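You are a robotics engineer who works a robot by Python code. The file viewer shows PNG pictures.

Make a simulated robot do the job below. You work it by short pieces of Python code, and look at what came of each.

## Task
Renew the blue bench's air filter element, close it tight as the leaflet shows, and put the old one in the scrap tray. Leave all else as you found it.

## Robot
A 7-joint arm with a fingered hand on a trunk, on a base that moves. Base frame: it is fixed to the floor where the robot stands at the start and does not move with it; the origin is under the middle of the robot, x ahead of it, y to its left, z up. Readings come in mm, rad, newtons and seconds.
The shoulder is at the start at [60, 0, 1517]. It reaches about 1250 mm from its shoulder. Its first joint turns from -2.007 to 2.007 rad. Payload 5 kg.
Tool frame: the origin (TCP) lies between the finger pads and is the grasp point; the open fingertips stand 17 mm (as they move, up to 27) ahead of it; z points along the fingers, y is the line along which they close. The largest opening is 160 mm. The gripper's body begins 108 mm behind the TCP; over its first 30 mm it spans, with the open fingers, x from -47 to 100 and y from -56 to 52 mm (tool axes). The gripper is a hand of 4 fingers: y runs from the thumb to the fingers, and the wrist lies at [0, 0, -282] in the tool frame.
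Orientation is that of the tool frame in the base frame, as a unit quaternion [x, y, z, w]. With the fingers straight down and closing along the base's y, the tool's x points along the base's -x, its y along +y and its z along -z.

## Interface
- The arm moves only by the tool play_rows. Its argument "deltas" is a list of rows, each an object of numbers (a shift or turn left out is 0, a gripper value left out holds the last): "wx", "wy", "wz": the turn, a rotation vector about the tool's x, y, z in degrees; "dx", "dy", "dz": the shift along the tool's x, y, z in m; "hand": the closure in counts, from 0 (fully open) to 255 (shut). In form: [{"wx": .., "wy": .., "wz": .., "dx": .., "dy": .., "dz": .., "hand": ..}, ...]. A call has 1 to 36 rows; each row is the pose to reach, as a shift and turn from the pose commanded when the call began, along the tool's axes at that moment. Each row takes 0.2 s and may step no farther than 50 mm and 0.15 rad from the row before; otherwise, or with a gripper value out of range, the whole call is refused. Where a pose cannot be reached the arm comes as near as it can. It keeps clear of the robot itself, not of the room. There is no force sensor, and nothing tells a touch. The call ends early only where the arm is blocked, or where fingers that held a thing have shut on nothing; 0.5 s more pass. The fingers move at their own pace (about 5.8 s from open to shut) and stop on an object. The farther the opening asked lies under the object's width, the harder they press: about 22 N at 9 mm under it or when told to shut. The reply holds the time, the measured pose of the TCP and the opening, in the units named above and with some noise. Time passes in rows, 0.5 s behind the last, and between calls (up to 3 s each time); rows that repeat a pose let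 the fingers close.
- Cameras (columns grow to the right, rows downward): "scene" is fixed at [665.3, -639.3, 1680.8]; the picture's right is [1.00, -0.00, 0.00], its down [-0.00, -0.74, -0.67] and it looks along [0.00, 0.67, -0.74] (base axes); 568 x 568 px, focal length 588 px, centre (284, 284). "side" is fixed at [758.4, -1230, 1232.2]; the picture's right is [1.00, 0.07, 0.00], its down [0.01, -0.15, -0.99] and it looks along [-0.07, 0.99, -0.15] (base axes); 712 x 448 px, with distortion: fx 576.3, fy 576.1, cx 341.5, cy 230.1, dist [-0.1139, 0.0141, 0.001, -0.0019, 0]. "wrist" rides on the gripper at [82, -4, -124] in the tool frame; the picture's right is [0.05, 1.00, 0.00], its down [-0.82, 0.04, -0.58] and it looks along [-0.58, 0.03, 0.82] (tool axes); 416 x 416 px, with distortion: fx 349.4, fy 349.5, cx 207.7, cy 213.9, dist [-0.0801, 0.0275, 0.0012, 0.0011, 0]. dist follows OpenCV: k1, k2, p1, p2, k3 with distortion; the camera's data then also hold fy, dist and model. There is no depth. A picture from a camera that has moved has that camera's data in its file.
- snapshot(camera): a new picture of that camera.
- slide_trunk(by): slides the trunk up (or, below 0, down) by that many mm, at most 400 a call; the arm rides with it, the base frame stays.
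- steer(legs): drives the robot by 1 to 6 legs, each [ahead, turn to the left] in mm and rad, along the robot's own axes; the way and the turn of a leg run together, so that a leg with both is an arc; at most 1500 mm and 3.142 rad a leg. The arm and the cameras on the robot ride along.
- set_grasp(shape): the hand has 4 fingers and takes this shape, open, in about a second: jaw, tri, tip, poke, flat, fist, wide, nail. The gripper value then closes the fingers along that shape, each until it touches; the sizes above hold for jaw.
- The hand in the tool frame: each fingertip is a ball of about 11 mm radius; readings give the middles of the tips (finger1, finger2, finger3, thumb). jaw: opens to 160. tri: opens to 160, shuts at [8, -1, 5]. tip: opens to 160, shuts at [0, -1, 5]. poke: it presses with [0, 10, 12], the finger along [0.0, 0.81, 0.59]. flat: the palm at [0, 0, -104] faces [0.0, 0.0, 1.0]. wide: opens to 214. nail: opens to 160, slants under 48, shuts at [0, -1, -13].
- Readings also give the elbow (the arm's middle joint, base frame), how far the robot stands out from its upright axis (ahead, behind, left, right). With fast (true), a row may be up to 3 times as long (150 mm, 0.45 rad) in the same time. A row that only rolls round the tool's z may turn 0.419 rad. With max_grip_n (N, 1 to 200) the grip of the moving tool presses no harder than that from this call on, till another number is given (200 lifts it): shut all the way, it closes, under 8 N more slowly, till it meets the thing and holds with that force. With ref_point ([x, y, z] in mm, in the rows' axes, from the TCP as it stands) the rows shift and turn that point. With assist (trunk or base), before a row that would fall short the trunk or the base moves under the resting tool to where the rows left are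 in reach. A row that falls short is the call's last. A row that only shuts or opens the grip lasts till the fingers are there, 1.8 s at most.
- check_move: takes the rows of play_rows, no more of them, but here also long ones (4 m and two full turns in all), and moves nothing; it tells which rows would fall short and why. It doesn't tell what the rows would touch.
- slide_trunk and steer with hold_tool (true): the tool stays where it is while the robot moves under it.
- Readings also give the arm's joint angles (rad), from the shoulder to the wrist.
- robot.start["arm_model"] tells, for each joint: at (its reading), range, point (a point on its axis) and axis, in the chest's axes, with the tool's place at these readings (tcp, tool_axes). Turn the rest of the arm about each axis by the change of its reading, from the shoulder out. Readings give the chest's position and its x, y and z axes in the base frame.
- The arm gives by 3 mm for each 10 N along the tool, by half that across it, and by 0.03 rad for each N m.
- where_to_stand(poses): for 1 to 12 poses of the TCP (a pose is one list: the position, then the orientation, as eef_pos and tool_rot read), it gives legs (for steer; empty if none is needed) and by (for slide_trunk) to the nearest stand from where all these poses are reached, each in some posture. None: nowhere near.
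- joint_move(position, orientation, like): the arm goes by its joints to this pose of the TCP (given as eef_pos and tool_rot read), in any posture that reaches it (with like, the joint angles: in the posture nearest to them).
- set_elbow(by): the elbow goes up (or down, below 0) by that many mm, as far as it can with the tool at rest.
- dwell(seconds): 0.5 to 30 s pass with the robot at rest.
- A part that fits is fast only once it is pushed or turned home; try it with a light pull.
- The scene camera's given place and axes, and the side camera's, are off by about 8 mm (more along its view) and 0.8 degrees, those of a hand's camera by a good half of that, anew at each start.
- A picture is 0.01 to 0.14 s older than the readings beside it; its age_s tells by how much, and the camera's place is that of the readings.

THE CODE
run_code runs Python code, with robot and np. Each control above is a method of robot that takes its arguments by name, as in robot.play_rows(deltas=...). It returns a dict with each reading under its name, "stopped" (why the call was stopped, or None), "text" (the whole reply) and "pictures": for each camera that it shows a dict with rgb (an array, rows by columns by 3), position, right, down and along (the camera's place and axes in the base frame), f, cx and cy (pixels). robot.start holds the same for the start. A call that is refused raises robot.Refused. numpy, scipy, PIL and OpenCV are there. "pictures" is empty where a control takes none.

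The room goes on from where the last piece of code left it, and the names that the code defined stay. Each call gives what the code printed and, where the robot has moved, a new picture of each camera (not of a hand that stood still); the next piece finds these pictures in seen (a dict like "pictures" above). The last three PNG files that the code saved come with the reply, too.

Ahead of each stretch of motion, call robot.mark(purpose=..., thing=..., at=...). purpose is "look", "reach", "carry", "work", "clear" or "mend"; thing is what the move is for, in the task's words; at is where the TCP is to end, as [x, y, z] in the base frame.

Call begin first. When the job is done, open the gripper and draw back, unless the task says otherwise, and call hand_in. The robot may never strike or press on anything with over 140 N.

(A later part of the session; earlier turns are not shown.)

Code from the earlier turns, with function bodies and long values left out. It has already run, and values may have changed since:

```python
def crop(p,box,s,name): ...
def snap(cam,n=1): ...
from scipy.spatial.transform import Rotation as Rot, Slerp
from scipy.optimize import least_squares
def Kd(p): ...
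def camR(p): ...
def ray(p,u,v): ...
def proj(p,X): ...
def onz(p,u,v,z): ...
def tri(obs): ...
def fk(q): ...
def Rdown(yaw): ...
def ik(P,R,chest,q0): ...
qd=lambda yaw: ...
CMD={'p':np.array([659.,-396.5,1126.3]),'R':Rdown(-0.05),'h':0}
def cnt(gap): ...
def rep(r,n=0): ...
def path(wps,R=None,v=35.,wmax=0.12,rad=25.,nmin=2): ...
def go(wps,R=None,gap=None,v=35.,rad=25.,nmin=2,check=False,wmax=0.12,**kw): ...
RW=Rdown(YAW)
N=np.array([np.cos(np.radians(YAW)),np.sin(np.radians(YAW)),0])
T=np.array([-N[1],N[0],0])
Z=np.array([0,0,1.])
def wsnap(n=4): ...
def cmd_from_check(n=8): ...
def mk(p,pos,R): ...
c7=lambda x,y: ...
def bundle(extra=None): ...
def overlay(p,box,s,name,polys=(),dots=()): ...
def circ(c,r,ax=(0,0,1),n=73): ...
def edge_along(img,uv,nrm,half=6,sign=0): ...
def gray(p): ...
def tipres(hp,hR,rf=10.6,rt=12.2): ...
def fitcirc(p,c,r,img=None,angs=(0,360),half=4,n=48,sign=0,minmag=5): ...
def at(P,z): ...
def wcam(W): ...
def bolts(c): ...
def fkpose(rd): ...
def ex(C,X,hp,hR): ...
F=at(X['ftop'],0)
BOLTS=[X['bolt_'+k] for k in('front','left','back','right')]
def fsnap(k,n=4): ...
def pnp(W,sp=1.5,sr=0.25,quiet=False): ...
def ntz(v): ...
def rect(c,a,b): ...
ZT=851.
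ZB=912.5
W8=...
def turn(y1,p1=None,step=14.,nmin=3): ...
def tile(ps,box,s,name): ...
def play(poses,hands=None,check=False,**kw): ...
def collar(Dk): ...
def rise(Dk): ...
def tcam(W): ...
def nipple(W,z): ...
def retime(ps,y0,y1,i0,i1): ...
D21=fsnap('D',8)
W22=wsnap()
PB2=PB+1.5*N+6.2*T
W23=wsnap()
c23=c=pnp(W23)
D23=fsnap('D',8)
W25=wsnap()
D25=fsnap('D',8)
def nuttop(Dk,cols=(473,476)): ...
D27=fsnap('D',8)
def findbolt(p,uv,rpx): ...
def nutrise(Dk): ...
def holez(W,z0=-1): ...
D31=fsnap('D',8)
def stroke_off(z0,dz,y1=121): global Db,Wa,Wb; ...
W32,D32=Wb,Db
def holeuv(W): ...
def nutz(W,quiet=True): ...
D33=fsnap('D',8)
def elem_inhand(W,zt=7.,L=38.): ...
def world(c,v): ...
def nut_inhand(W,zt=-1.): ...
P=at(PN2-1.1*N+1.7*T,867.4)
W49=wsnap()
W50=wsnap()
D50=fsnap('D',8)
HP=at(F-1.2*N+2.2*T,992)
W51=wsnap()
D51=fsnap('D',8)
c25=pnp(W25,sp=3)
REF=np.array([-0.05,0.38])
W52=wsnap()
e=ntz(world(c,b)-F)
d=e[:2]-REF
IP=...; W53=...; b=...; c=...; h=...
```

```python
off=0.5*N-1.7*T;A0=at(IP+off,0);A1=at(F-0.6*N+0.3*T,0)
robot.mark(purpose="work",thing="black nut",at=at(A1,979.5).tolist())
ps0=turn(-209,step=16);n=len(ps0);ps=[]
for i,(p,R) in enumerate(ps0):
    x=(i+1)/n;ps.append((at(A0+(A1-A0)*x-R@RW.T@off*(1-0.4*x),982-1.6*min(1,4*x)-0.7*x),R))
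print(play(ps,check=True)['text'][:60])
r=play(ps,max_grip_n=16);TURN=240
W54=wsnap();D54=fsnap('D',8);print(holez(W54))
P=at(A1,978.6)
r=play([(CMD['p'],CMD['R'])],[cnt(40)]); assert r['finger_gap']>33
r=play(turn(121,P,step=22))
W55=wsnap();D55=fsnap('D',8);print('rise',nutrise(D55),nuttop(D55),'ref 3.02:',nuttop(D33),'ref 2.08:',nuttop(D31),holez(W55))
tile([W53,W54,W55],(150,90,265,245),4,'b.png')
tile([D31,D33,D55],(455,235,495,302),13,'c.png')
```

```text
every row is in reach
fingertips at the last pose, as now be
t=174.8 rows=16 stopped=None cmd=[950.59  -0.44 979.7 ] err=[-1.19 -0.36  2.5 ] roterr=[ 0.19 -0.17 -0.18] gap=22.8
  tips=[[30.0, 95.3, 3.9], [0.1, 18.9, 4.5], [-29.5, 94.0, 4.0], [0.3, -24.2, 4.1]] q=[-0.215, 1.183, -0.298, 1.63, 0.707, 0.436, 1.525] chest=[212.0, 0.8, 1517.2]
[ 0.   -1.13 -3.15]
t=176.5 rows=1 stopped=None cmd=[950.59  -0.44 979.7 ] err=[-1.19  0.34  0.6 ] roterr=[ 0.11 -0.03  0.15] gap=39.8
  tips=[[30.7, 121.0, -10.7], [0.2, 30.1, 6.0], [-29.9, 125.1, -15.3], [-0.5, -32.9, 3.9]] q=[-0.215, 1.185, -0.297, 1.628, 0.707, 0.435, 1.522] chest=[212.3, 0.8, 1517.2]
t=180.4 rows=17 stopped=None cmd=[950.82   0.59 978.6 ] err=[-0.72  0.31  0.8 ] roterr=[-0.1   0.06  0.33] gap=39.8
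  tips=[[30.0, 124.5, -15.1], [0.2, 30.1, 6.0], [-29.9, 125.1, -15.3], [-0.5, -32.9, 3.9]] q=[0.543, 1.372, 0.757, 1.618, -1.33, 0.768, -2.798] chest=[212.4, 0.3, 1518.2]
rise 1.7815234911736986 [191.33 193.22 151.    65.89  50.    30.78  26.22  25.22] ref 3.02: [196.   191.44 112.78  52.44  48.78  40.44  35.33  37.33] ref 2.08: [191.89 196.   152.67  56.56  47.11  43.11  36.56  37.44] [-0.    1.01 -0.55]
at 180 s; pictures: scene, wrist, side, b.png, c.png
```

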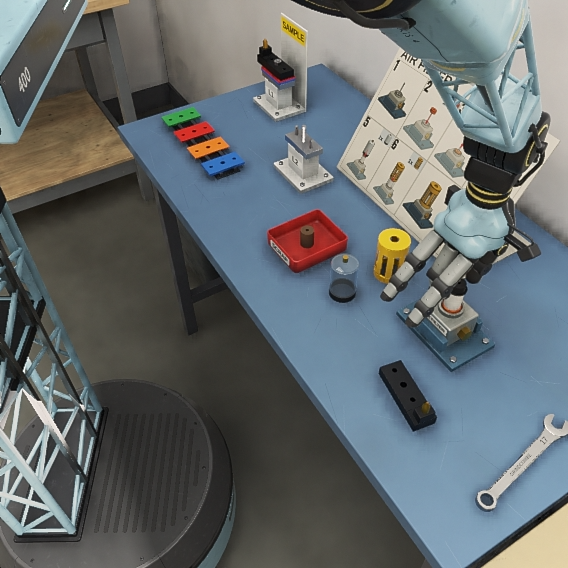

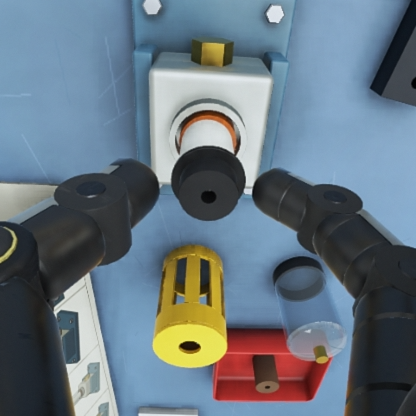

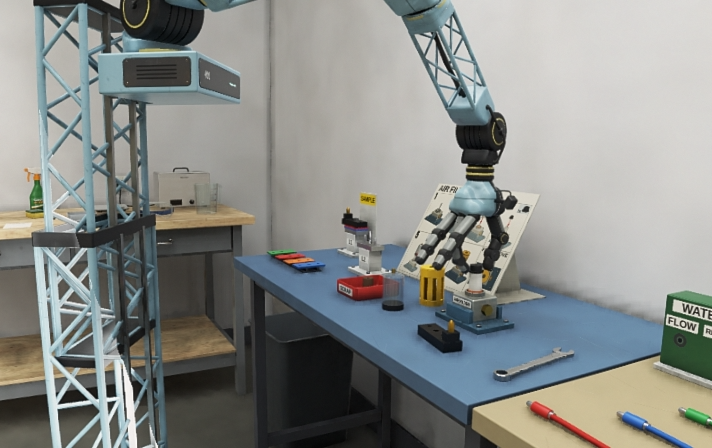

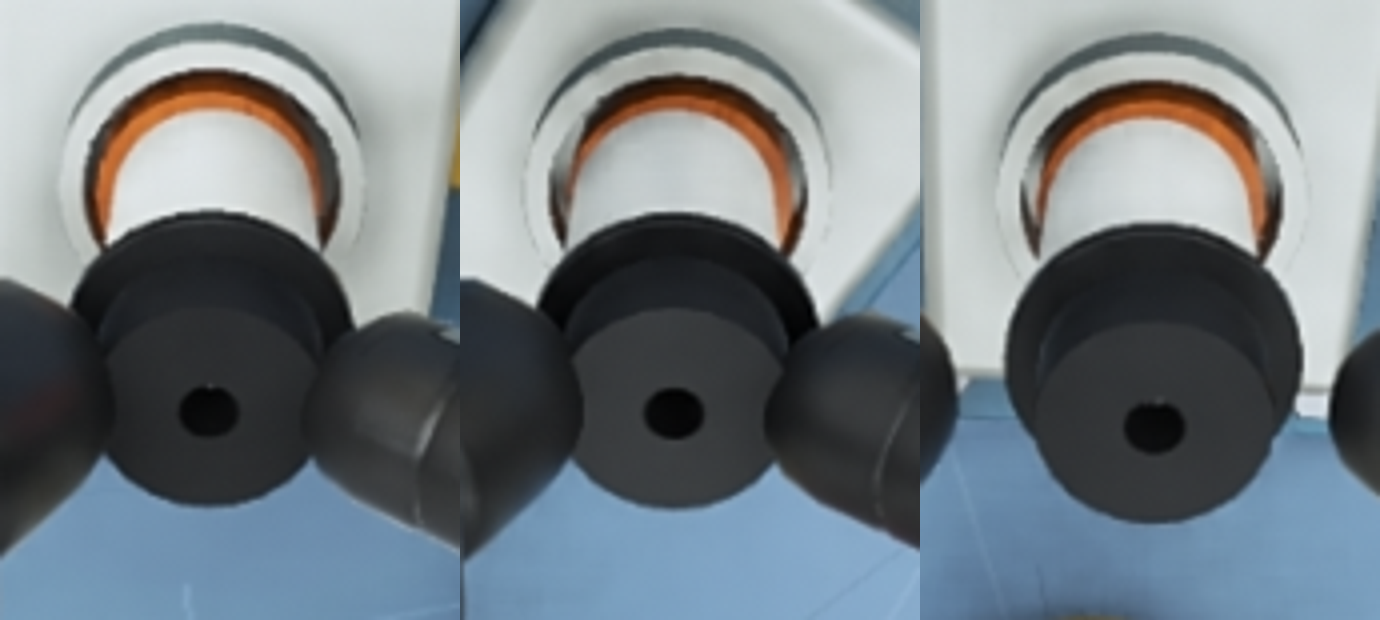

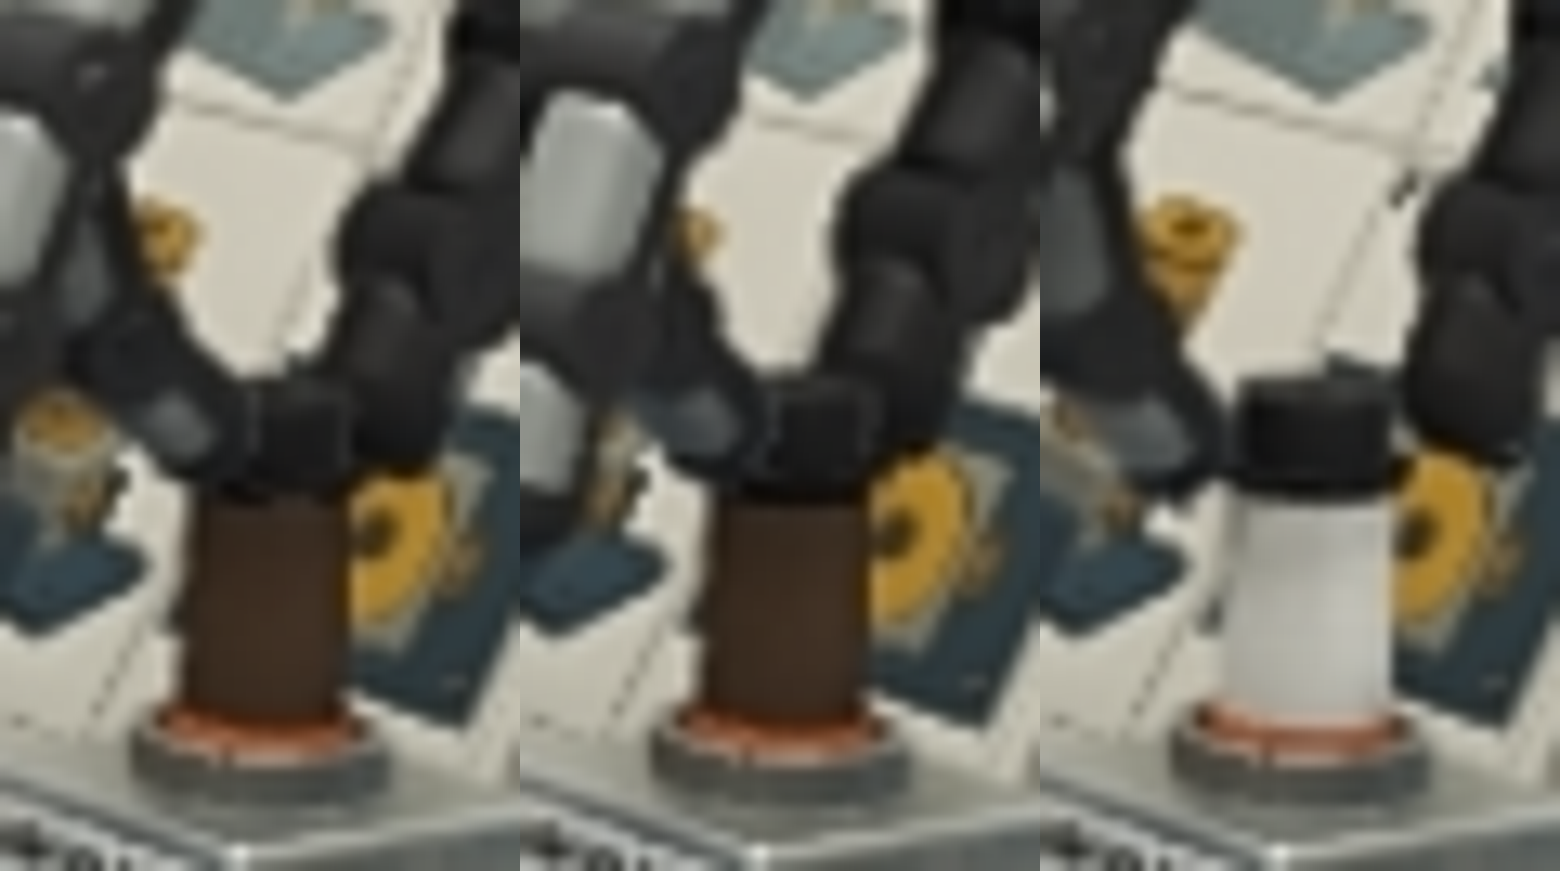

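```python
def stroke_on(z0,znext):
    global TURN
    P=at(A1,z0)
    r=play([(P,CMD['R'])],[255],max_grip_n=22)
    Wa=wsnap(2)
    r=play(turn(-209,at(P,z0-1.2),step=18));TURN+=330;lag=Rot.from_matrix(Rot.from_quat(r['tool_rot']).as_matrix()@CMD['R'].T).as_rotvec(degrees=True)[2]
    Wb=wsnap(2)
    r=play([(CMD['p'],CMD['R'])],[cnt(40)]); assert r['finger_gap']>33
    r=play(turn(121,at(A1,znext),step=22))
    Wc=wsnap();Dc=fsnap('D',8);print('TURN',TURN,'lag',lag,'rise',nutrise(Dc),nuttop(Dc),holez(Wa),holez(Wb),holez(Wc),'elbow',r['elbow'])
    return Wa,Wb,Wc,Dc
Wa,Wb,W56,D56=stroke_on(978.6,977.6)
if 0.7<nutrise(D56)<1.5:
    Wa,Wb,W57,D57=stroke_on(977.6,976.6)
    tile([D27,D56,D57],(455,235,495,302),13,'c.png');tile([Wa,Wb,W57],(150,90,265,245),4,'b.png')
print('ref 0.25',nuttop(D27),'ref 0',nuttop(D23))
```

```text
t=181.9 rows=1 stopped=None cmd=[950.82   0.59 978.6 ] err=[ 0.38 -1.09  1.5 ] roterr=[ 0.01  0.26 -0.08] gap=23.0
  tips=[[30.5, 117.9, -8.9], [0.4, 22.0, 5.8], [-29.2, 119.1, -10.1], [0.1, -23.3, 4.2]] q=[0.543, 1.372, 0.757, 1.618, -1.328, 0.766, -2.793] chest=[212.7, 0.7, 1518.1]
t=186.3 rows=20 stopped=None cmd=[950.82   0.59 977.4 ] err=[ 0.38 -0.99  2.2 ] roterr=[ 0.08 -0.14 -0.43] gap=22.9
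  tips=[[30.0, 115.9, -8.6], [0.4, 22.0, 5.8], [-29.6, 118.2, -8.9], [0.1, -23.3, 4.2]] q=[-0.093, 1.169, -0.131, 1.62, 0.337, 0.374, 1.813] chest=[212.5, 0.8, 1518.1]
t=188.1 rows=1 stopped=None cmd=[950.82   0.59 977.4 ] err=[ 0.18 -1.39  0.5 ] roterr=[ 0.08 -0.14  0.04] gap=40.1
  tips=[[30.3, 123.8, -13.6], [0.3, 31.2, 5.8], [-29.3, 122.9, -13.0], [-0.2, -32.2, 4.1]] q=[-0.089, 1.169, -0.127, 1.62, 0.333, 0.37, 1.806] chest=[212.8, 0.8, 1518.1]
t=192.1 rows=17 stopped=None cmd=[950.82   0.59 977.6 ] err=[-0.62 -1.09 -0.8 ] roterr=[-0.11 -0.2   0.33] gap=39.7
  tips=[[30.4, 123.1, -13.9], [0.3, 31.2, 5.8], [-29.6, 124.1, -14.4], [0.1, -32.9, 3.8]] q=[0.611, 1.442, 0.871, 1.625, -1.452, 0.871, -2.759] chest=[212.6, 0.7, 1515.7]
TURN 570 lag -0.4346219997324609 rise 1.2680278766728432 [191.44 194.   170.89  85.78  52.78  40.33  26.44  25.  ] [0.   0.23 0.37] [ 0.    0.26 -0.07] [-0.    0.94 -2.99] elbow [697.8, -257.2, 1554.9]
t=193.6 rows=1 stopped=None cmd=[950.82   0.59 977.6 ] err=[-0.72 -0.69  0.3 ] roterr=[-0.21 -0.14 -0.18] gap=23.2
  tips=[[30.1, 119.7, -9.6], [0.3, 21.8, 5.7], [-29.3, 117.8, -8.7], [-0.2, -23.8, 3.7]] q=[0.611, 1.442, 0.871, 1.625, -1.45, 0.871, -2.754] chest=[212.6, 0.4, 1515.7]
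t=198.1 rows=20 stopped=None cmd=[950.82   0.59 976.4 ] err=[-0.62 -1.09  1.4 ] roterr=[-0.33  0.09 -0.29] gap=21.4
  tips=[[29.6, 96.5, 4.4], [0.4, 18.9, 6.0], [-30.1, 97.9, 2.4], [-0.6, -22.1, 4.3]] q=[0.147, 1.176, 0.192, 1.618, -0.49, 0.398, 2.473] chest=[213.2, -1.1, 1518.7]
t=199.7 rows=1 stopped=None cmd=[950.82   0.59 976.4 ] err=[-0.02 -0.59 -0.6 ] roterr=[ 0.22 -0.06  0.04] gap=39.9
  tips=[[30.0, 125.3, -15.3], [0.2, 30.0, 6.6], [-30.2, 118.7, -10.6], [-0.5, -32.9, 4.0]] q=[0.157, 1.18, 0.201, 1.62, -0.494, 0.391, 2.461] chest=[213.5, -1.1, 1518.7]
t=204.1 rows=17 stopped=None cmd=[950.82   0.59 976.6 ] err=[ 0.28 -0.39 -0.5 ] roterr=[ 0.1  -0.06  0.18] gap=39.9
  tips=[[30.0, 125.3, -15.3], [0.2, 30.0, 6.6], [-30.2, 118.7, -10.6], [-0.5, -32.9, 4.0]] q=[0.621, 1.456, 0.885, 1.618, -1.459, 0.885, -2.766] chest=[213.2, 0.0, 1515.6]
TURN 900 lag -0.29474966139083947 rise 0.3865787624307201 [191.67 192.56 183.   131.44  55.89  43.89  30.44  26.44] [ 0.    0.21 -1.66] [ 0.    0.07 -1.66] [0.   0.36 0.85] elbow [698.8, -260.5, 1546.9]
ref 0.25 [192.11 192.67 185.22 134.89  55.33  43.89  29.89  25.  ] ref 0 [187.22 187.33 182.56 138.56  51.89  44.56  39.11  34.22]
at 204 s; pictures: scene, wrist, side, c.png, b.png
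```

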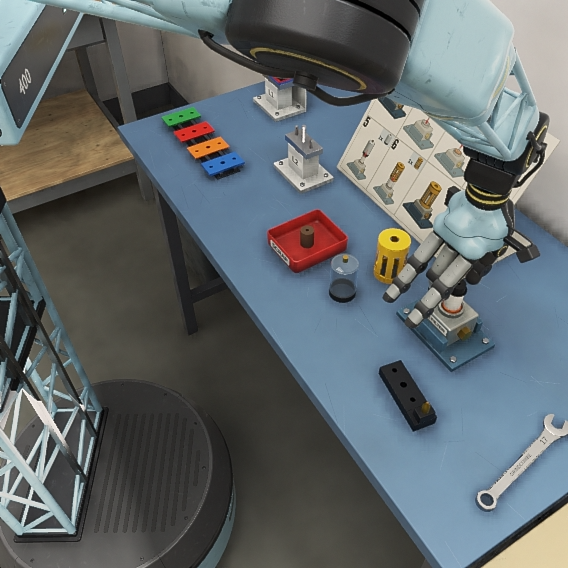

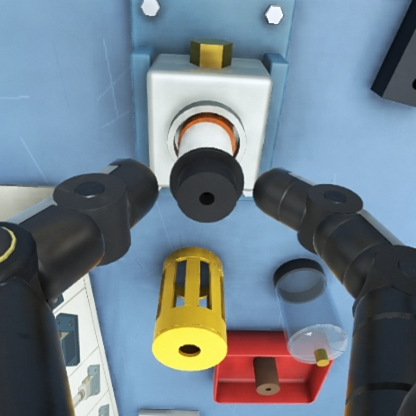

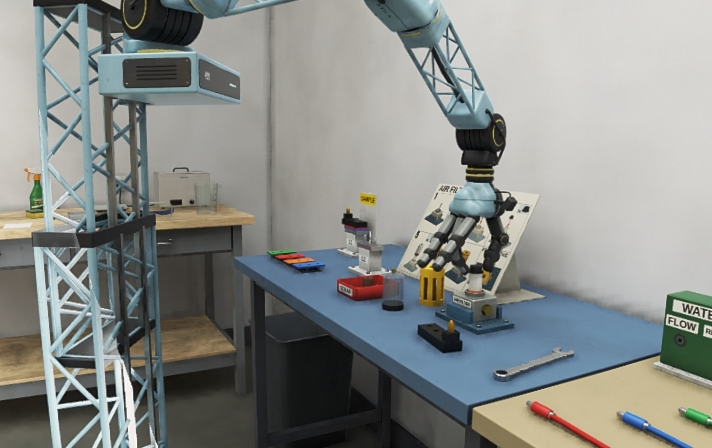

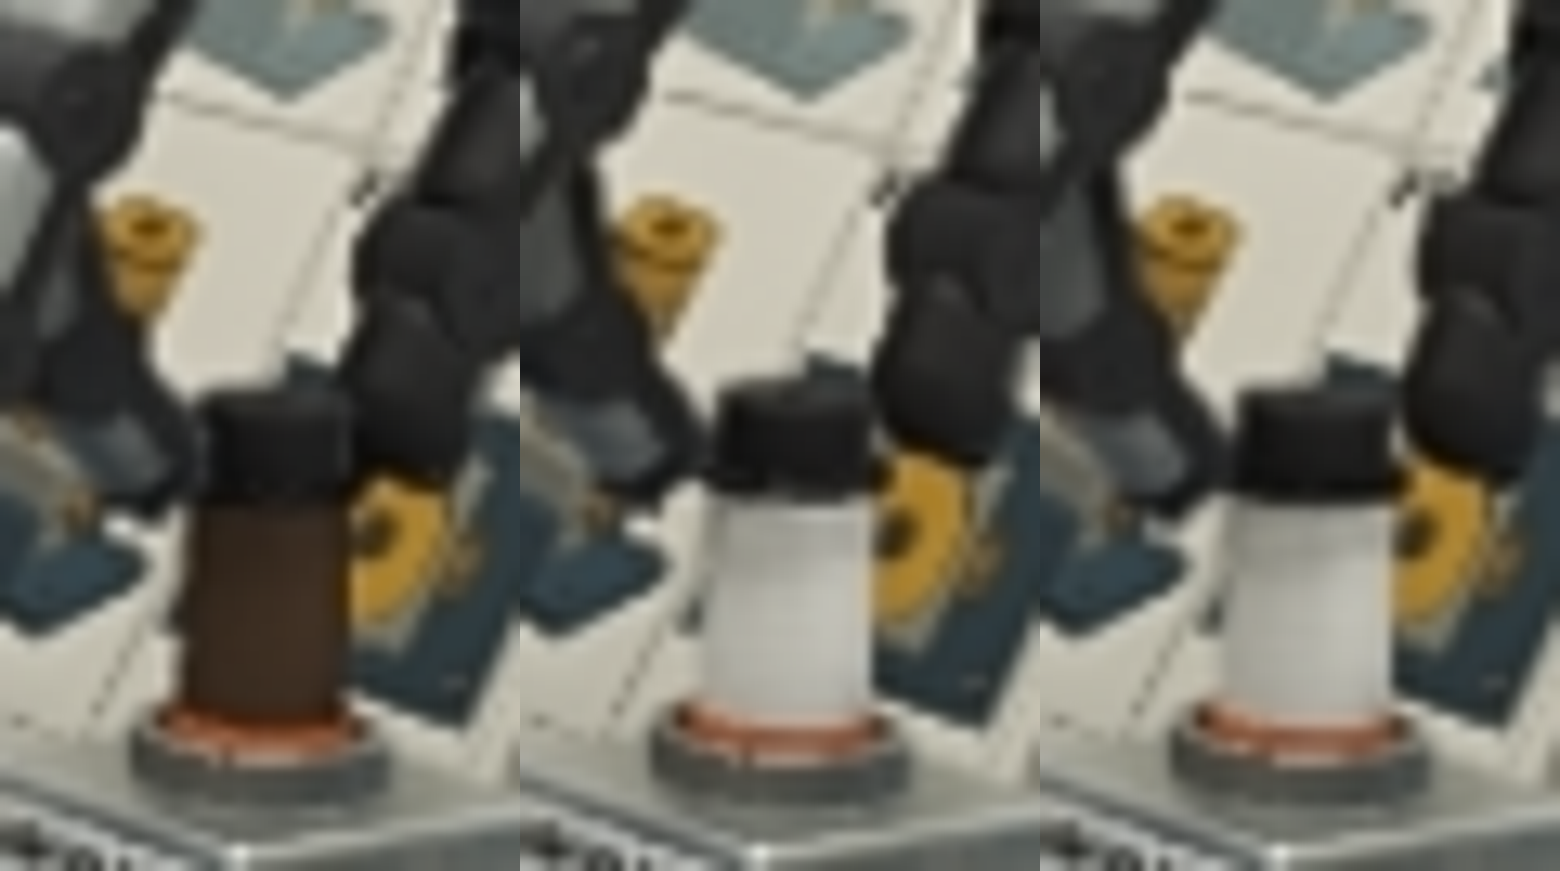

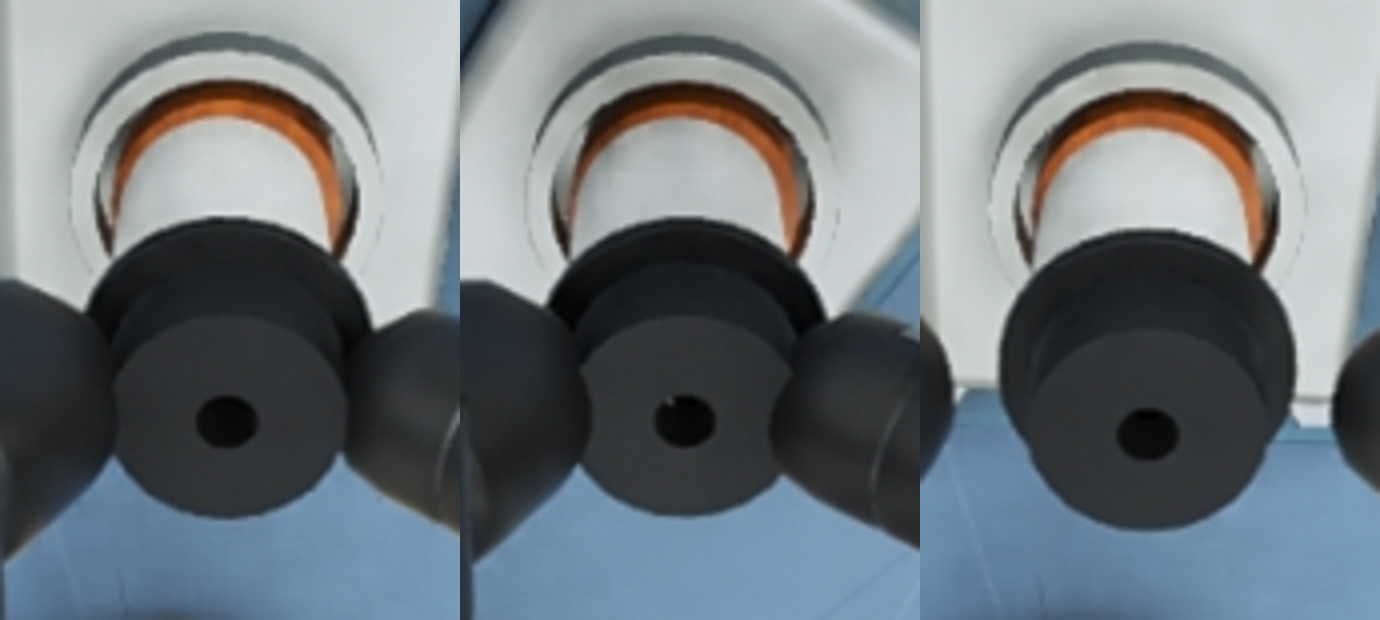

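```python
def lagz(r): return Rot.from_matrix(Rot.from_quat(r['tool_rot']).as_matrix()@CMD['R'].T).as_rotvec(degrees=True)[2]
def lagfk(r): return Rot.from_matrix(fk(r['joint angles'])[1]@CMD['R'].T).as_rotvec(degrees=True)[2]
P=at(A1,976.6)
r=play([(P,CMD['R'])],[255],max_grip_n=22)
Ws=[wsnap(2)]
r=play(turn(11,at(P,976.1),step=16));TURN+=110;Ws.append(wsnap());print('>>',TURN,lagz(r),lagfk(r));pnp(Ws[-1],sr=1)
for k in range(4):
    r=play(turn(CMD['yaw']-28,at(P,976),step=9));TURN+=28;Ws.append(wsnap());print('>>',TURN,lagz(r),lagfk(r));pnp(Ws[-1],sr=1)
    if lagz(r)>0.55: break
tile(Ws[-3:],(160,130,255,230),5,'b.png')
```

```text
t=205.6 rows=1 stopped=None cmd=[950.82   0.59 976.6 ] err=[-1.52 -1.29  1.3 ] roterr=[0.06 0.1  0.18] gap=23.6
  tips=[[29.2, 119.8, -11.3], [0.8, 22.3, 5.8], [-29.8, 116.4, -6.7], [0.0, -23.8, 4.0]] q=[0.621, 1.456, 0.887, 1.618, -1.457, 0.887, -2.765] chest=[213.1, 0.3, 1515.7]
t=207.7 rows=8 stopped=None cmd=[950.82   0.59 976.1 ] err=[-0.82  0.71  2.1 ] roterr=[ 0.    0.   -0.22] gap=21.8
  tips=[[30.1, 116.6, -7.5], [0.3, 21.4, 5.9], [-30.7, 118.0, -8.7], [0.0, -23.8, 4.0]] q=[0.564, 1.393, 0.791, 1.621, -1.372, 0.794, -0.855] chest=[212.9, 0.3, 1517.2]
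>> 1010 -0.21707321823440112 -0.28370682244945755
pnp ['bolt_front', 'bolt_left', 'bolt_back'] err(N,T,Z) [1.23 0.83 1.19] rot [-0.03  0.01 -0.05] res 0.035288711603527645
t=209.2 rows=5 stopped=None cmd=[950.82   0.59 976.  ] err=[-0.52  0.51  2.3 ] roterr=[ 0.24  0.08 -0.14] gap=21.2
  tips=[[29.7, 106.3, -1.4], [0.3, 19.0, 4.7], [-29.5, 103.5, -0.3], [0.0, -23.1, 4.5]] q=[0.539, 1.368, 0.75, 1.618, -1.321, 0.757, -0.384] chest=[212.9, 0.1, 1517.1]
>> 1038 -0.13517958626628937 -0.48515897612085085
pnp ['bolt_front', 'bolt_back'] err(N,T,Z) [0.58 0.46 1.44] rot [ 0.33 -0.47 -0.06] res 0.017701744881833292
t=210.6 rows=5 stopped=None cmd=[950.82   0.59 976.  ] err=[-0.02 -0.19  1.5 ] roterr=[ 0.23 -0.34 -0.18] gap=20.7
  tips=[[30.0, 94.0, 4.3], [0.3, 19.0, 4.7], [-30.0, 95.9, 4.8], [0.0, -23.1, 4.5]] q=[0.511, 1.342, 0.705, 1.623, -1.281, 0.712, 0.094] chest=[212.8, 0.0, 1516.9]
>> 1066 -0.17800699161859032 -0.3322279468501781
pnp ['bolt_back'] err(N,T,Z) [0.76 0.18 0.19] rot [ 0.24 -0.7  -0.31] res 0.004801069110556
t=211.9 rows=5 stopped=None cmd=[950.82   0.59 976.  ] err=[ 0.18 -0.49  1.3 ] roterr=[ 0.32 -0.53 -0.17] gap=20.7
  tips=[[30.0, 94.0, 4.3], [0.3, 19.0, 4.7], [-30.0, 95.9, 4.8], [0.0, -23.1, 4.5]] q=[0.469, 1.309, 0.639, 1.625, -1.218, 0.653, 0.562] chest=[211.6, 0.9, 1516.5]
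>> 1094 -0.16684065839302548 -0.36589853785853554
pnp ['bolt_left'] err(N,T,Z) [ 0.84 -0.15 -0.17] rot [-0.21 -0.77 -0.36] res 0.005150040007407597
t=213.3 rows=5 stopped=None cmd=[950.82   0.59 976.  ] err=[-0.02 -0.59  1.3 ] roterr=[ 0.08 -0.82 -0.03] gap=20.7
  tips=[[30.0, 94.0, 4.3], [0.3, 19.0, 4.7], [-30.0, 95.9, 4.8], [0.0, -23.1, 4.5]] q=[0.424, 1.278, 0.572, 1.63, -1.155, 0.599, 1.026] chest=[211.8, 1.3, 1516.5]
>> 1122 -0.03427136423213688 -0.1488329499707134
pnp ['bolt_left', 'bolt_right'] err(N,T,Z) [ 1.06 -0.19  1.14] rot [-0.48 -1.1   0.18] res 0.01878182119878602
at 213 s; pictures: scene, wrist, side, b.png
```

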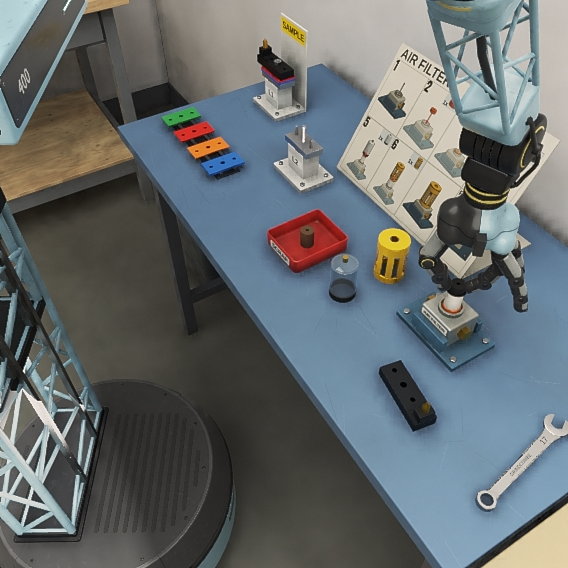

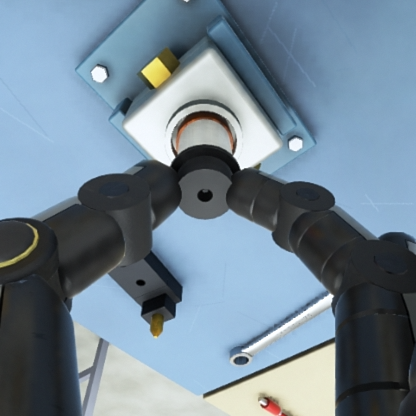

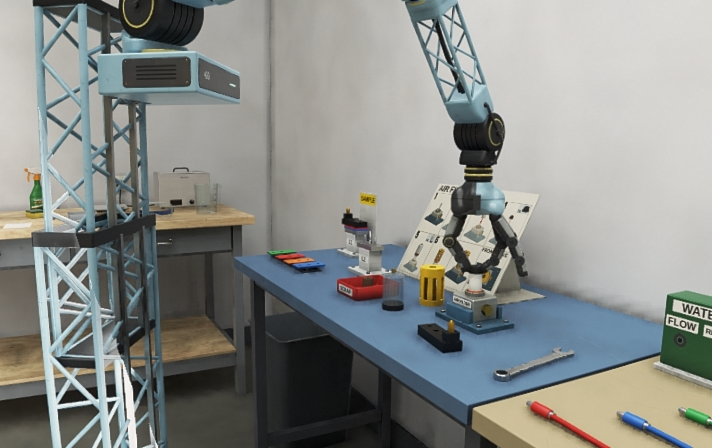

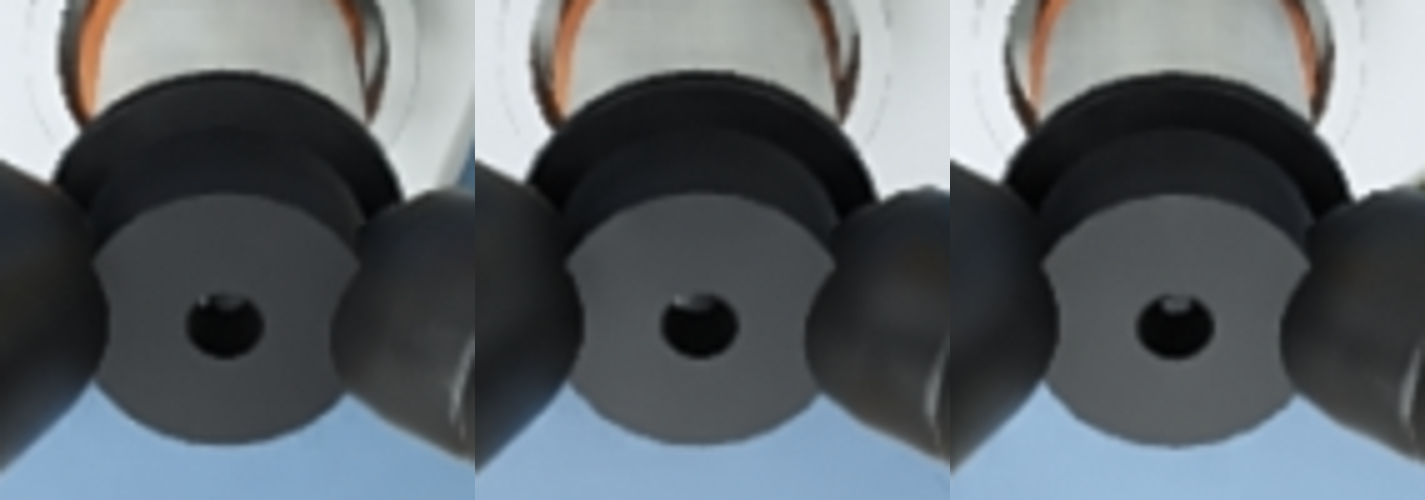

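```python
def facets(W,zt=-2.5,R=12.55,ks=(12,16,18,20,24,28,32),arcs=((-58,58),(125,235)),ctr=None,show=True):
    c=tcam(W);h=onz(c,*holeuv(W),zt) if ctr is None else ctr;A=[];Rr=[]
    g=gray(W)
    for a in arcs:
        E=fitcirc(c,h,R,img=g,angs=a,half=2,n=90,minmag=1)[3];Pz=np.array([ntz(onz(c,*e,zt)-h) for e in E])
        an=np.unwrap(np.arctan2(Pz[:,1],Pz[:,0]));rr=np.hypot(Pz[:,0],Pz[:,1]);rr=rr-np.polyval(np.polyfit(an-an.mean(),rr,3),an-an.mean());A+=list(an);Rr+=list(np.clip(rr,-.2,.2))
    A=np.array(A);Rr=np.array(Rr);out={k:2*np.mean(Rr*np.exp(1j*k*A)) for k in ks}
    if show: print({k:(round(abs(v),3),round(float(np.degrees(np.angle(v))/k),1)) for k,v in out.items()})
    return out
np.set_printoptions(legacy='1.25')
for W in Ws: facets(W)
D58=fsnap('D',8);print(nutrise(D58),nuttop(D58),nuttop(D21),nuttop(D23))
tile([D23,D57,D58],(455,235,495,302),13,'c.png')
```

```text
{12: (0.024, -6.9), 16: (0.018, 5.0), 18: (0.012, 7.2), 20: (0.022, -7.3), 24: (0.032, 3.6), 28: (0.016, -3.4), 32: (0.012, 2.4)}
{12: (0.029, 1.2), 16: (0.016, 3.2), 18: (0.003, -3.7), 20: (0.002, -1.7), 24: (0.027, 4.3), 28: (0.015, -2.8), 32: (0.017, -3.2)}
{12: (0.03, -0.5), 16: (0.012, 7.7), 18: (0.011, -4.2), 20: (0.009, -1.3), 24: (0.043, 4.0), 28: (0.009, -5.1), 32: (0.004, 1.5)}
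{12: (0.004, -6.6), 16: (0.024, -9.9), 18: (0.019, -7.0), 20: (0.021, -5.0), 24: (0.029, 5.1), 28: (0.007, -1.1), 32: (0.011, 0.9)}
{12: (0.023, -9.3), 16: (0.023, -10.8), 18: (0.019, -7.0), 20: (0.024, -5.6), 24: (0.037, 4.1), 28: (0.01, -1.9), 32: (0.007, 1.1)}
{12: (0.017, -0.0), 16: (0.017, 5.7), 18: (0.016, 0.6), 20: (0.018, 0.9), 24: (0.041, 4.6), 28: (0.007, -2.9), 32: (0.005, -1.7)}
0.06009959121649136 [192.56 192.44 189.   148.11  56.11  46.44  41.22  35.33] [189.89 190.11 184.44 145.56  67.44  58.56  47.56  40.44] [187.22 187.33 182.56 138.56  51.89  44.56  39.11  34.22]
at 213 s; pictures: c.png
```

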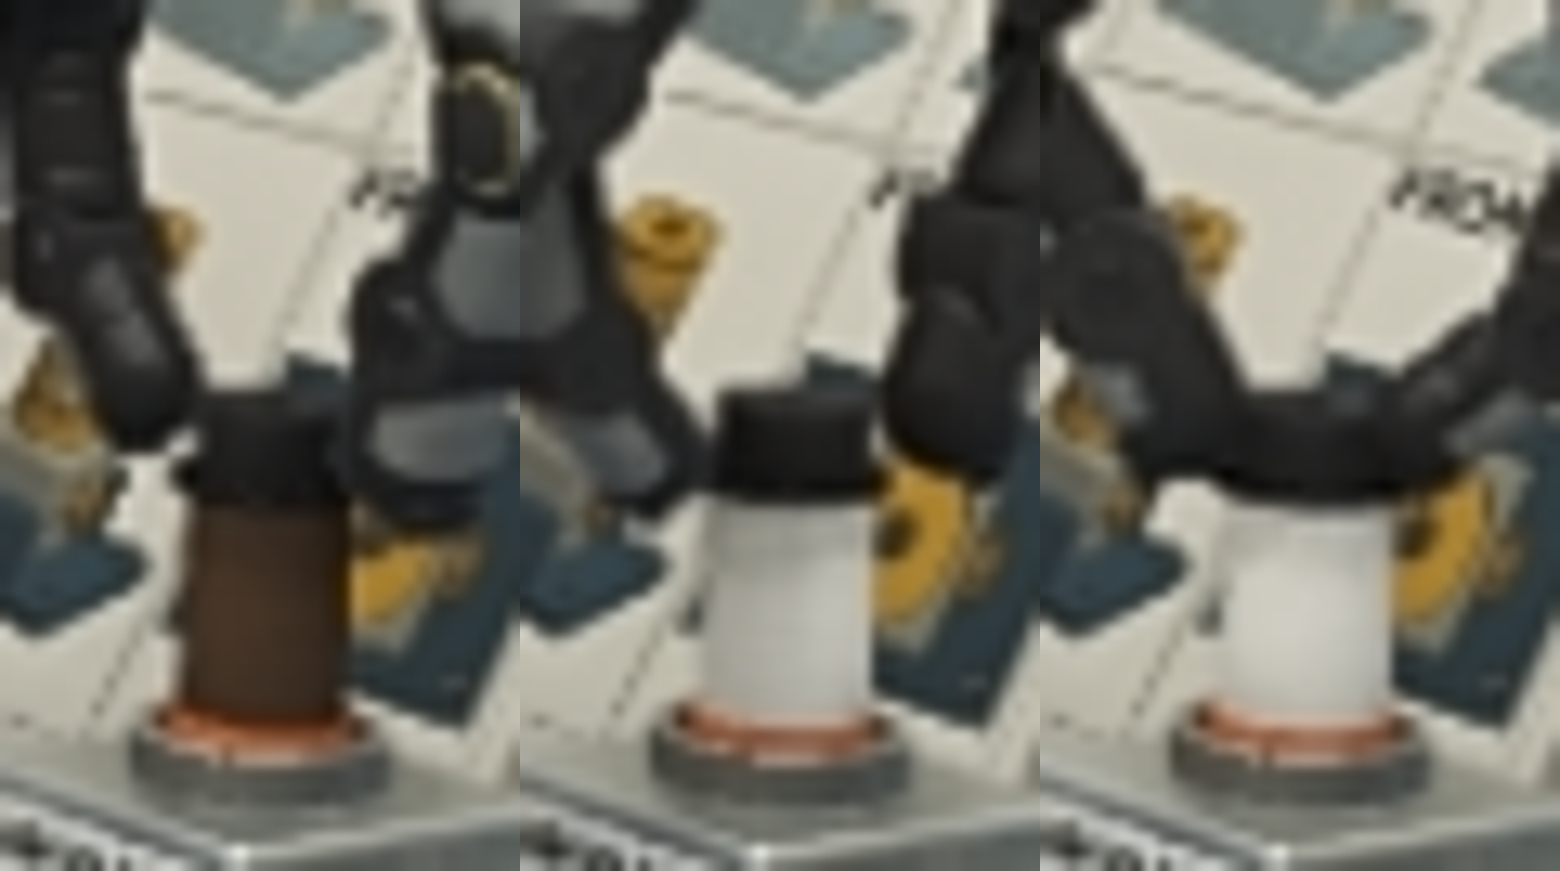

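```python
def ph(W): v=facets(W,ks=(24,),show=False)[24];return round(float(np.degrees(np.angle(v))/24),1),round(abs(v),3)
for k in range(4):
    p0=ph(Ws[-1])[0]
    r=play(turn(CMD['yaw']-22,at(P,976),step=9));TURN+=22;Ws.append(wsnap(6));p1=ph(Ws[-1]);print('>>',TURN,round(lagz(r),2),round(lagfk(r),2),p1,holez(Ws[-1]))
    if lagz(r)>0.5 or abs((p1[0]-p0+7.5)%15-7.5)>3.5: break
tile(Ws[-3:],(160,130,255,230),5,'b.png')
```

```text
t=214.4 rows=4 stopped=None cmd=[950.82   0.59 976.  ] err=[-0.02 -0.49  1.4 ] roterr=[-0.24 -0.52 -0.03] gap=20.6
  tips=[[30.0, 94.0, 4.3], [0.3, 19.0, 4.7], [-30.5, 94.9, 4.6], [0.0, -23.1, 4.5]] q=[0.386, 1.258, 0.52, 1.627, -1.082, 0.567, 1.372] chest=[212.6, 1.4, 1517.1]
>> 1144 -0.03 -0.23 (7.2, 0.039) [ 0.   -0.34 -0.98]
t=215.5 rows=4 stopped=None cmd=[950.82   0.59 976.  ] err=[ 0.08 -0.69  1.4 ] roterr=[-0.22 -0.43  0.64] gap=20.7
  tips=[[30.0, 94.0, 4.3], [0.3, 19.0, 4.7], [-30.5, 94.9, 4.6], [0.0, -23.1, 4.5]] q=[0.335, 1.232, 0.45, 1.623, -0.976, 0.524, 1.682] chest=[212.8, 1.3, 1516.8]
>> 1166 0.64 0.38 (-5.1, 0.043) [ 0.   -0.32 -0.59]
at 216 s; pictures: scene, wrist, side, b.png
```

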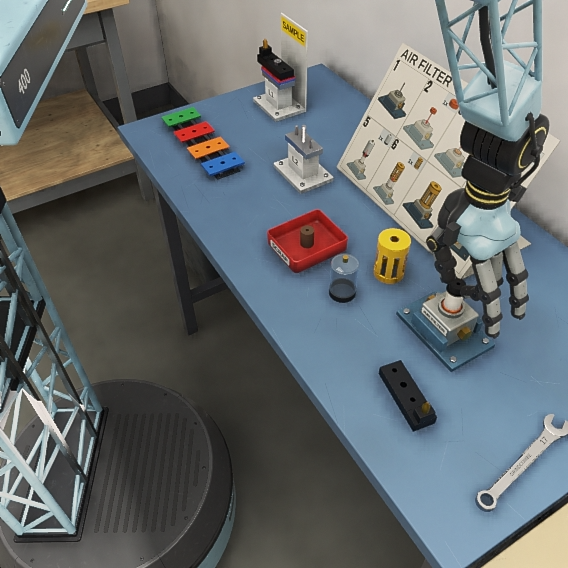

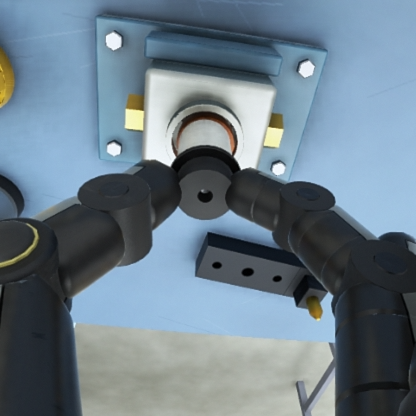

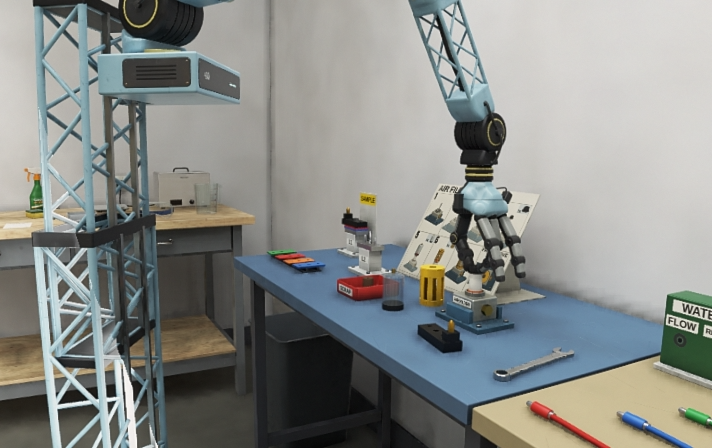

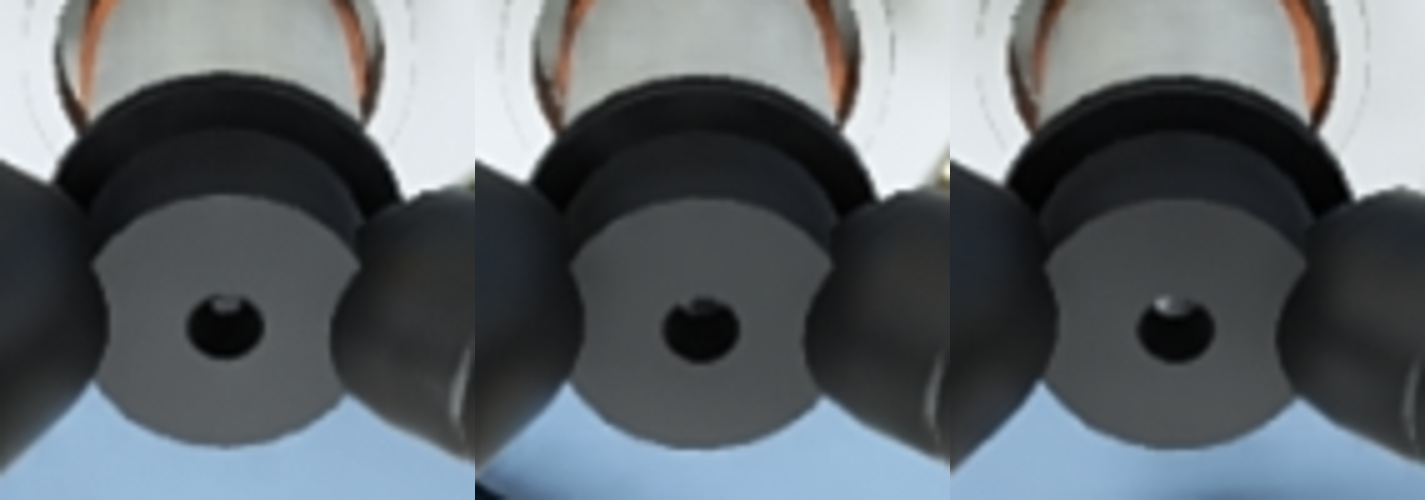

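```python
r=play(turn(CMD['yaw']-10,at(P,976),step=5));TURN+=10;Ws.append(wsnap(6));p1=ph(Ws[-1]);print('>>',TURN,round(lagz(r),2),round(lagfk(r),2),p1,holez(Ws[-1]))
pnp(Ws[-2],sr=1);pnp(Ws[-1],sr=1)
print('world phases',[(round(np.degrees(np.arctan2(-W['cR'][1,0],-W['cR'][0,0]))),round((ph(W)[0]+np.degrees(np.arctan2(-W['cR'][1,0],-W['cR'][0,0])))%15,1)) for W in Ws[-4:]])
```

```text
t=216.5 rows=3 stopped=None cmd=[950.82   0.59 976.  ] err=[-0.32 -0.79  2.3 ] roterr=[-0.26 -0.41  0.07] gap=21.5
  tips=[[30.0, 94.0, 4.3], [0.3, 18.8, 5.5], [-30.5, 94.9, 4.6], [0.0, -23.1, 4.5]] q=[0.319, 1.225, 0.426, 1.625, -0.942, 0.506, 1.845] chest=[212.0, 1.4, 1515.7]
>> 1176 0.07 -0.15 (5.2, 0.041) [-0.   -0.73 -1.54]
pnp ['bolt_left', 'bolt_back', 'bolt_right'] err(N,T,Z) [ 0.99 -1.03  0.87] rot [-0.43 -0.44  0.74] res 0.024583096230614387
pnp ['bolt_left', 'bolt_back', 'bolt_right'] err(N,T,Z) [ 0.64 -1.03  1.26] rot [-0.51 -0.33  0.41] res 0.018535691851909064
world phases [(-101, 8.6), (-123, 4.2), (-145, 14.9), (-155, 0.2)]
at 216 s; pictures: scene, wrist, side
```

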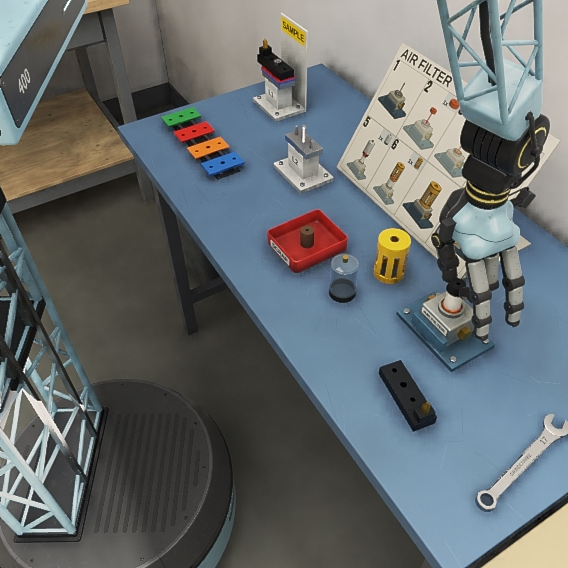

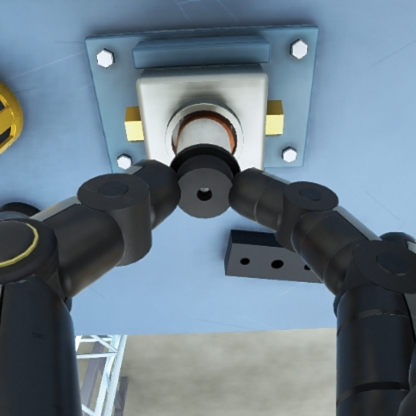

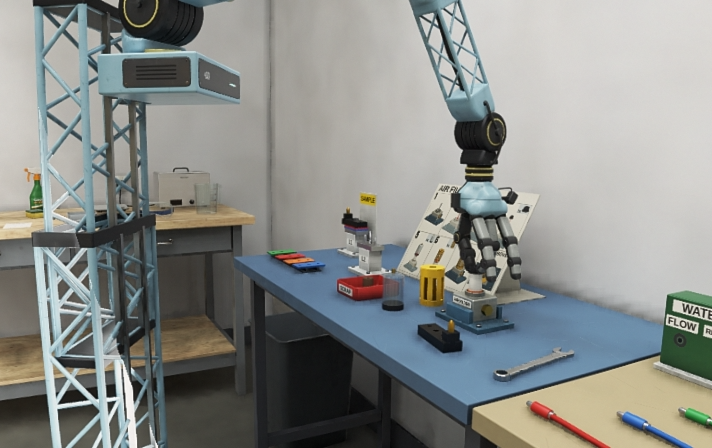

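```python
robot.mark(purpose="clear",thing="black nut",at=CMD['p'].tolist())
try: r=robot.set_grasp(shape='jaw')
except robot.Refused as e:
    print(e); r=play([(CMD['p'],CMD['R'])],[cnt(40)]); r=robot.set_grasp(shape='jaw')
rep(r)
W59=wsnap();c=pnp(W59);print('nut',tri([(c,*holeuv(W59)),(c23,*holeuv(W23))]),ph(W59))
BG=at(PB2-0.6*N,920)
robot.mark(purpose="reach",thing="air filter's clear bowl",at=BG.tolist())
ps=path([at(CMD['p'],1025),at(BG,1025),BG],None,v=17,rad=[22,35])
n=len(ps);i1=max(i for i,(p,R) in enumerate(ps) if p[2]>975)+1;print(n,i1)
y0=CMD['yaw'];sp=np.minimum(1,np.minimum(np.arange(i1)+1,i1-np.arange(i1))/2.5);sy=np.r_[np.cumsum(sp)/sp.sum(),np.ones(n-i1)]
print('max step',np.radians((31-y0)/sp.sum()))
ps=[(p,Rdown(y0+(31-y0)*s)) for (p,R),s in zip(ps,sy)]
print(play(ps,check=True)['text'][:200])
```

```text
t=217.4 rows=0 stopped=None cmd=[950.82   0.59 976.  ] err=[-1.02  0.51  0.  ] roterr=[ 0.05 -0.22 -0.18] gap=159.4
  tips=[[30.7, 89.9, 6.5], [0.3, 85.5, 8.1], [-30.0, 90.7, 6.6], [0.4, -86.7, 7.4]] q=[0.321, 1.229, 0.431, 1.621, -0.937, 0.508, 1.843] chest=[212.3, 1.5, 1515.6]
pnp ['bolt_back', 'bolt_right'] err(N,T,Z) [ 1.59 -0.06 -0.64] rot [-0.02 -0.07 -0.06] res 0.01145164461973991
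nut (array([951.57,   0.63, 974.84]), [0.5, 0.5]) (6.2, 0.033)
27 20
max step 0.17643002221247062
every row is in reach
fingertips at the last pose, as now bent (base frame): [[702.0, 155.0, 914.0], [730.0, 167.0, 912.0], [753.0, 187.0, 913.0], [819.0, 19.0, 913.0]]
at 217 s; pictures: scene, wrist, side
```

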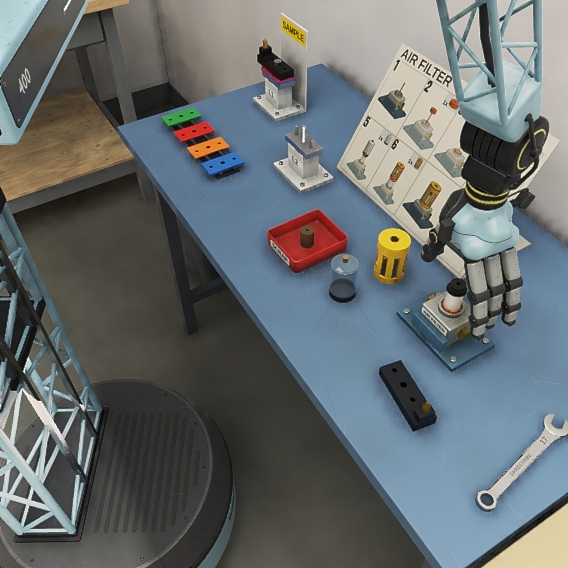

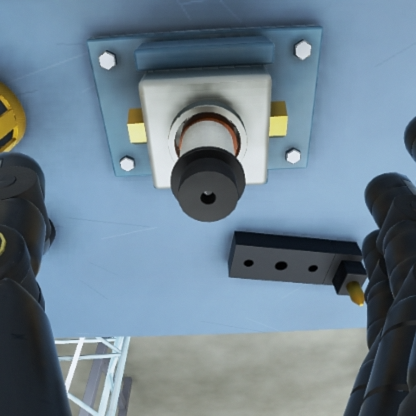

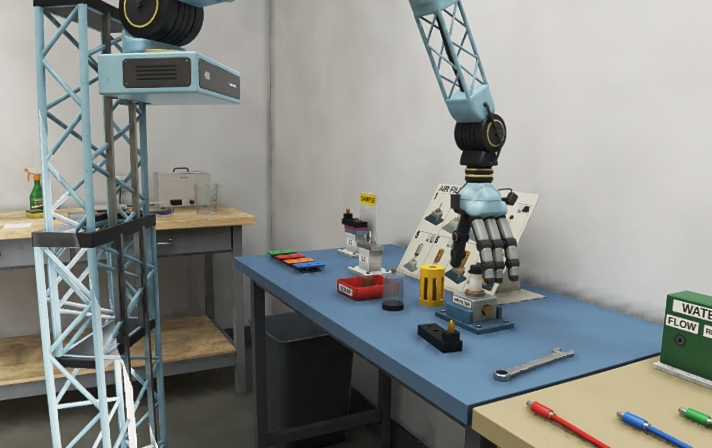

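```python
ps=path([at(CMD['p'],1025),at(BG,1025),BG],None,v=14,rad=[22,35])
n=len(ps);i1=max(i for i,(p,R) in enumerate(ps) if p[2]>970)+1
y0=CMD['yaw'];sp=np.minimum(1,np.minimum(np.arange(i1)+1,i1-np.arange(i1))/2.5);sy=np.r_[np.cumsum(sp)/sp.sum(),np.ones(n-i1)]
print(n,i1,'max step',np.radians((31-y0)/sp.sum()))
ps=[(p,Rdown(y0+(31-y0)*s)) for (p,R),s in zip(ps,sy)]
r=play(ps,[cnt(74)]*n)
W60=wsnap()
def bowl_inhand(W,zb):
    c=tcam(W);nn,rn=nipple(W,zb+94.4);c0=nn[0]*N+nn[1]*T+zb*Z
    E=fitcirc(c,c0,25.5,img=gray(W),angs=(165,255),sign=1,half=5,n=24)[3];Pz=np.array([onz(c,*e,zb) for e in E])
    s=least_squares(lambda x:np.linalg.norm(Pz[:,:2]-x,axis=1)-25.5,[0,0],loss='soft_l1',f_scale=.2)
    rim,rr,e,_=fitcirc(c,at(c0,zb+76.8),25.6,minmag=2)
    print('nipple',nn,round(rn,2),'rim',ntz(rim),round(rr,2),'bottom',ntz(np.r_[s.x,zb]));return nn[0]*N+nn[1]*T+nn[2]*Z,np.r_[s.x,zb]
bowl_inhand(W8,ZB-982.26);bowl_inhand(W22,-69);bowl_inhand(W60,-69)
c=wcam(W60);overlay(c,(0,0,416,416),3,'a.png',[circ(at(BG,ZT+76.8),25.5),circ(at(BG,ZT),25.5)])
D60=fsnap('D',8);print(nutrise(D60),nuttop(D60),nuttop(D21));tile([D21,D60],(455,245,495,302),16,'c.png')
```

```text
33 25 max step 0.13873129951749827
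t=224.2 rows=33 stopped=None cmd=[774.08  93.78 920.  ] err=[ 0.12 -0.08  0.4 ] roterr=[ 0.22  0.06 -0.04] gap=73.7
  tips=[[30.1, 46.8, 6.6], [-0.6, 48.3, 5.6], [-30.3, 46.5, 5.8], [-0.5, -50.0, 4.2]] q=[0.358, 1.339, 0.569, 1.984, -1.791, 0.565, -0.489] chest=[212.4, 0.6, 1516.2]
nipple [-0.75 -0.02 24.64] 4.96 rim [-0.98 -0.    7.04] 25.62 bottom [ -1.11  -0.13 -69.76]
nipple [ 1.49  6.19 25.4 ] 4.92 rim [1.38 6.05 7.8 ] 25.58 bottom [  1.26   5.67 -69.  ]
nipple [ 1.66 -0.34 25.4 ] 4.93 rim [ 1.7  -0.35  7.8 ] 25.64 bottom [  1.29  -0.93 -69.  ]
-0.042877629428509326 [193.56 193.89 190.   151.11  64.78  55.33  46.78  40.33] [189.89 190.11 184.44 145.56  67.44  58.56  47.56  40.44]
at 224 s; pictures: scene, wrist, side, a.png, c.png
```

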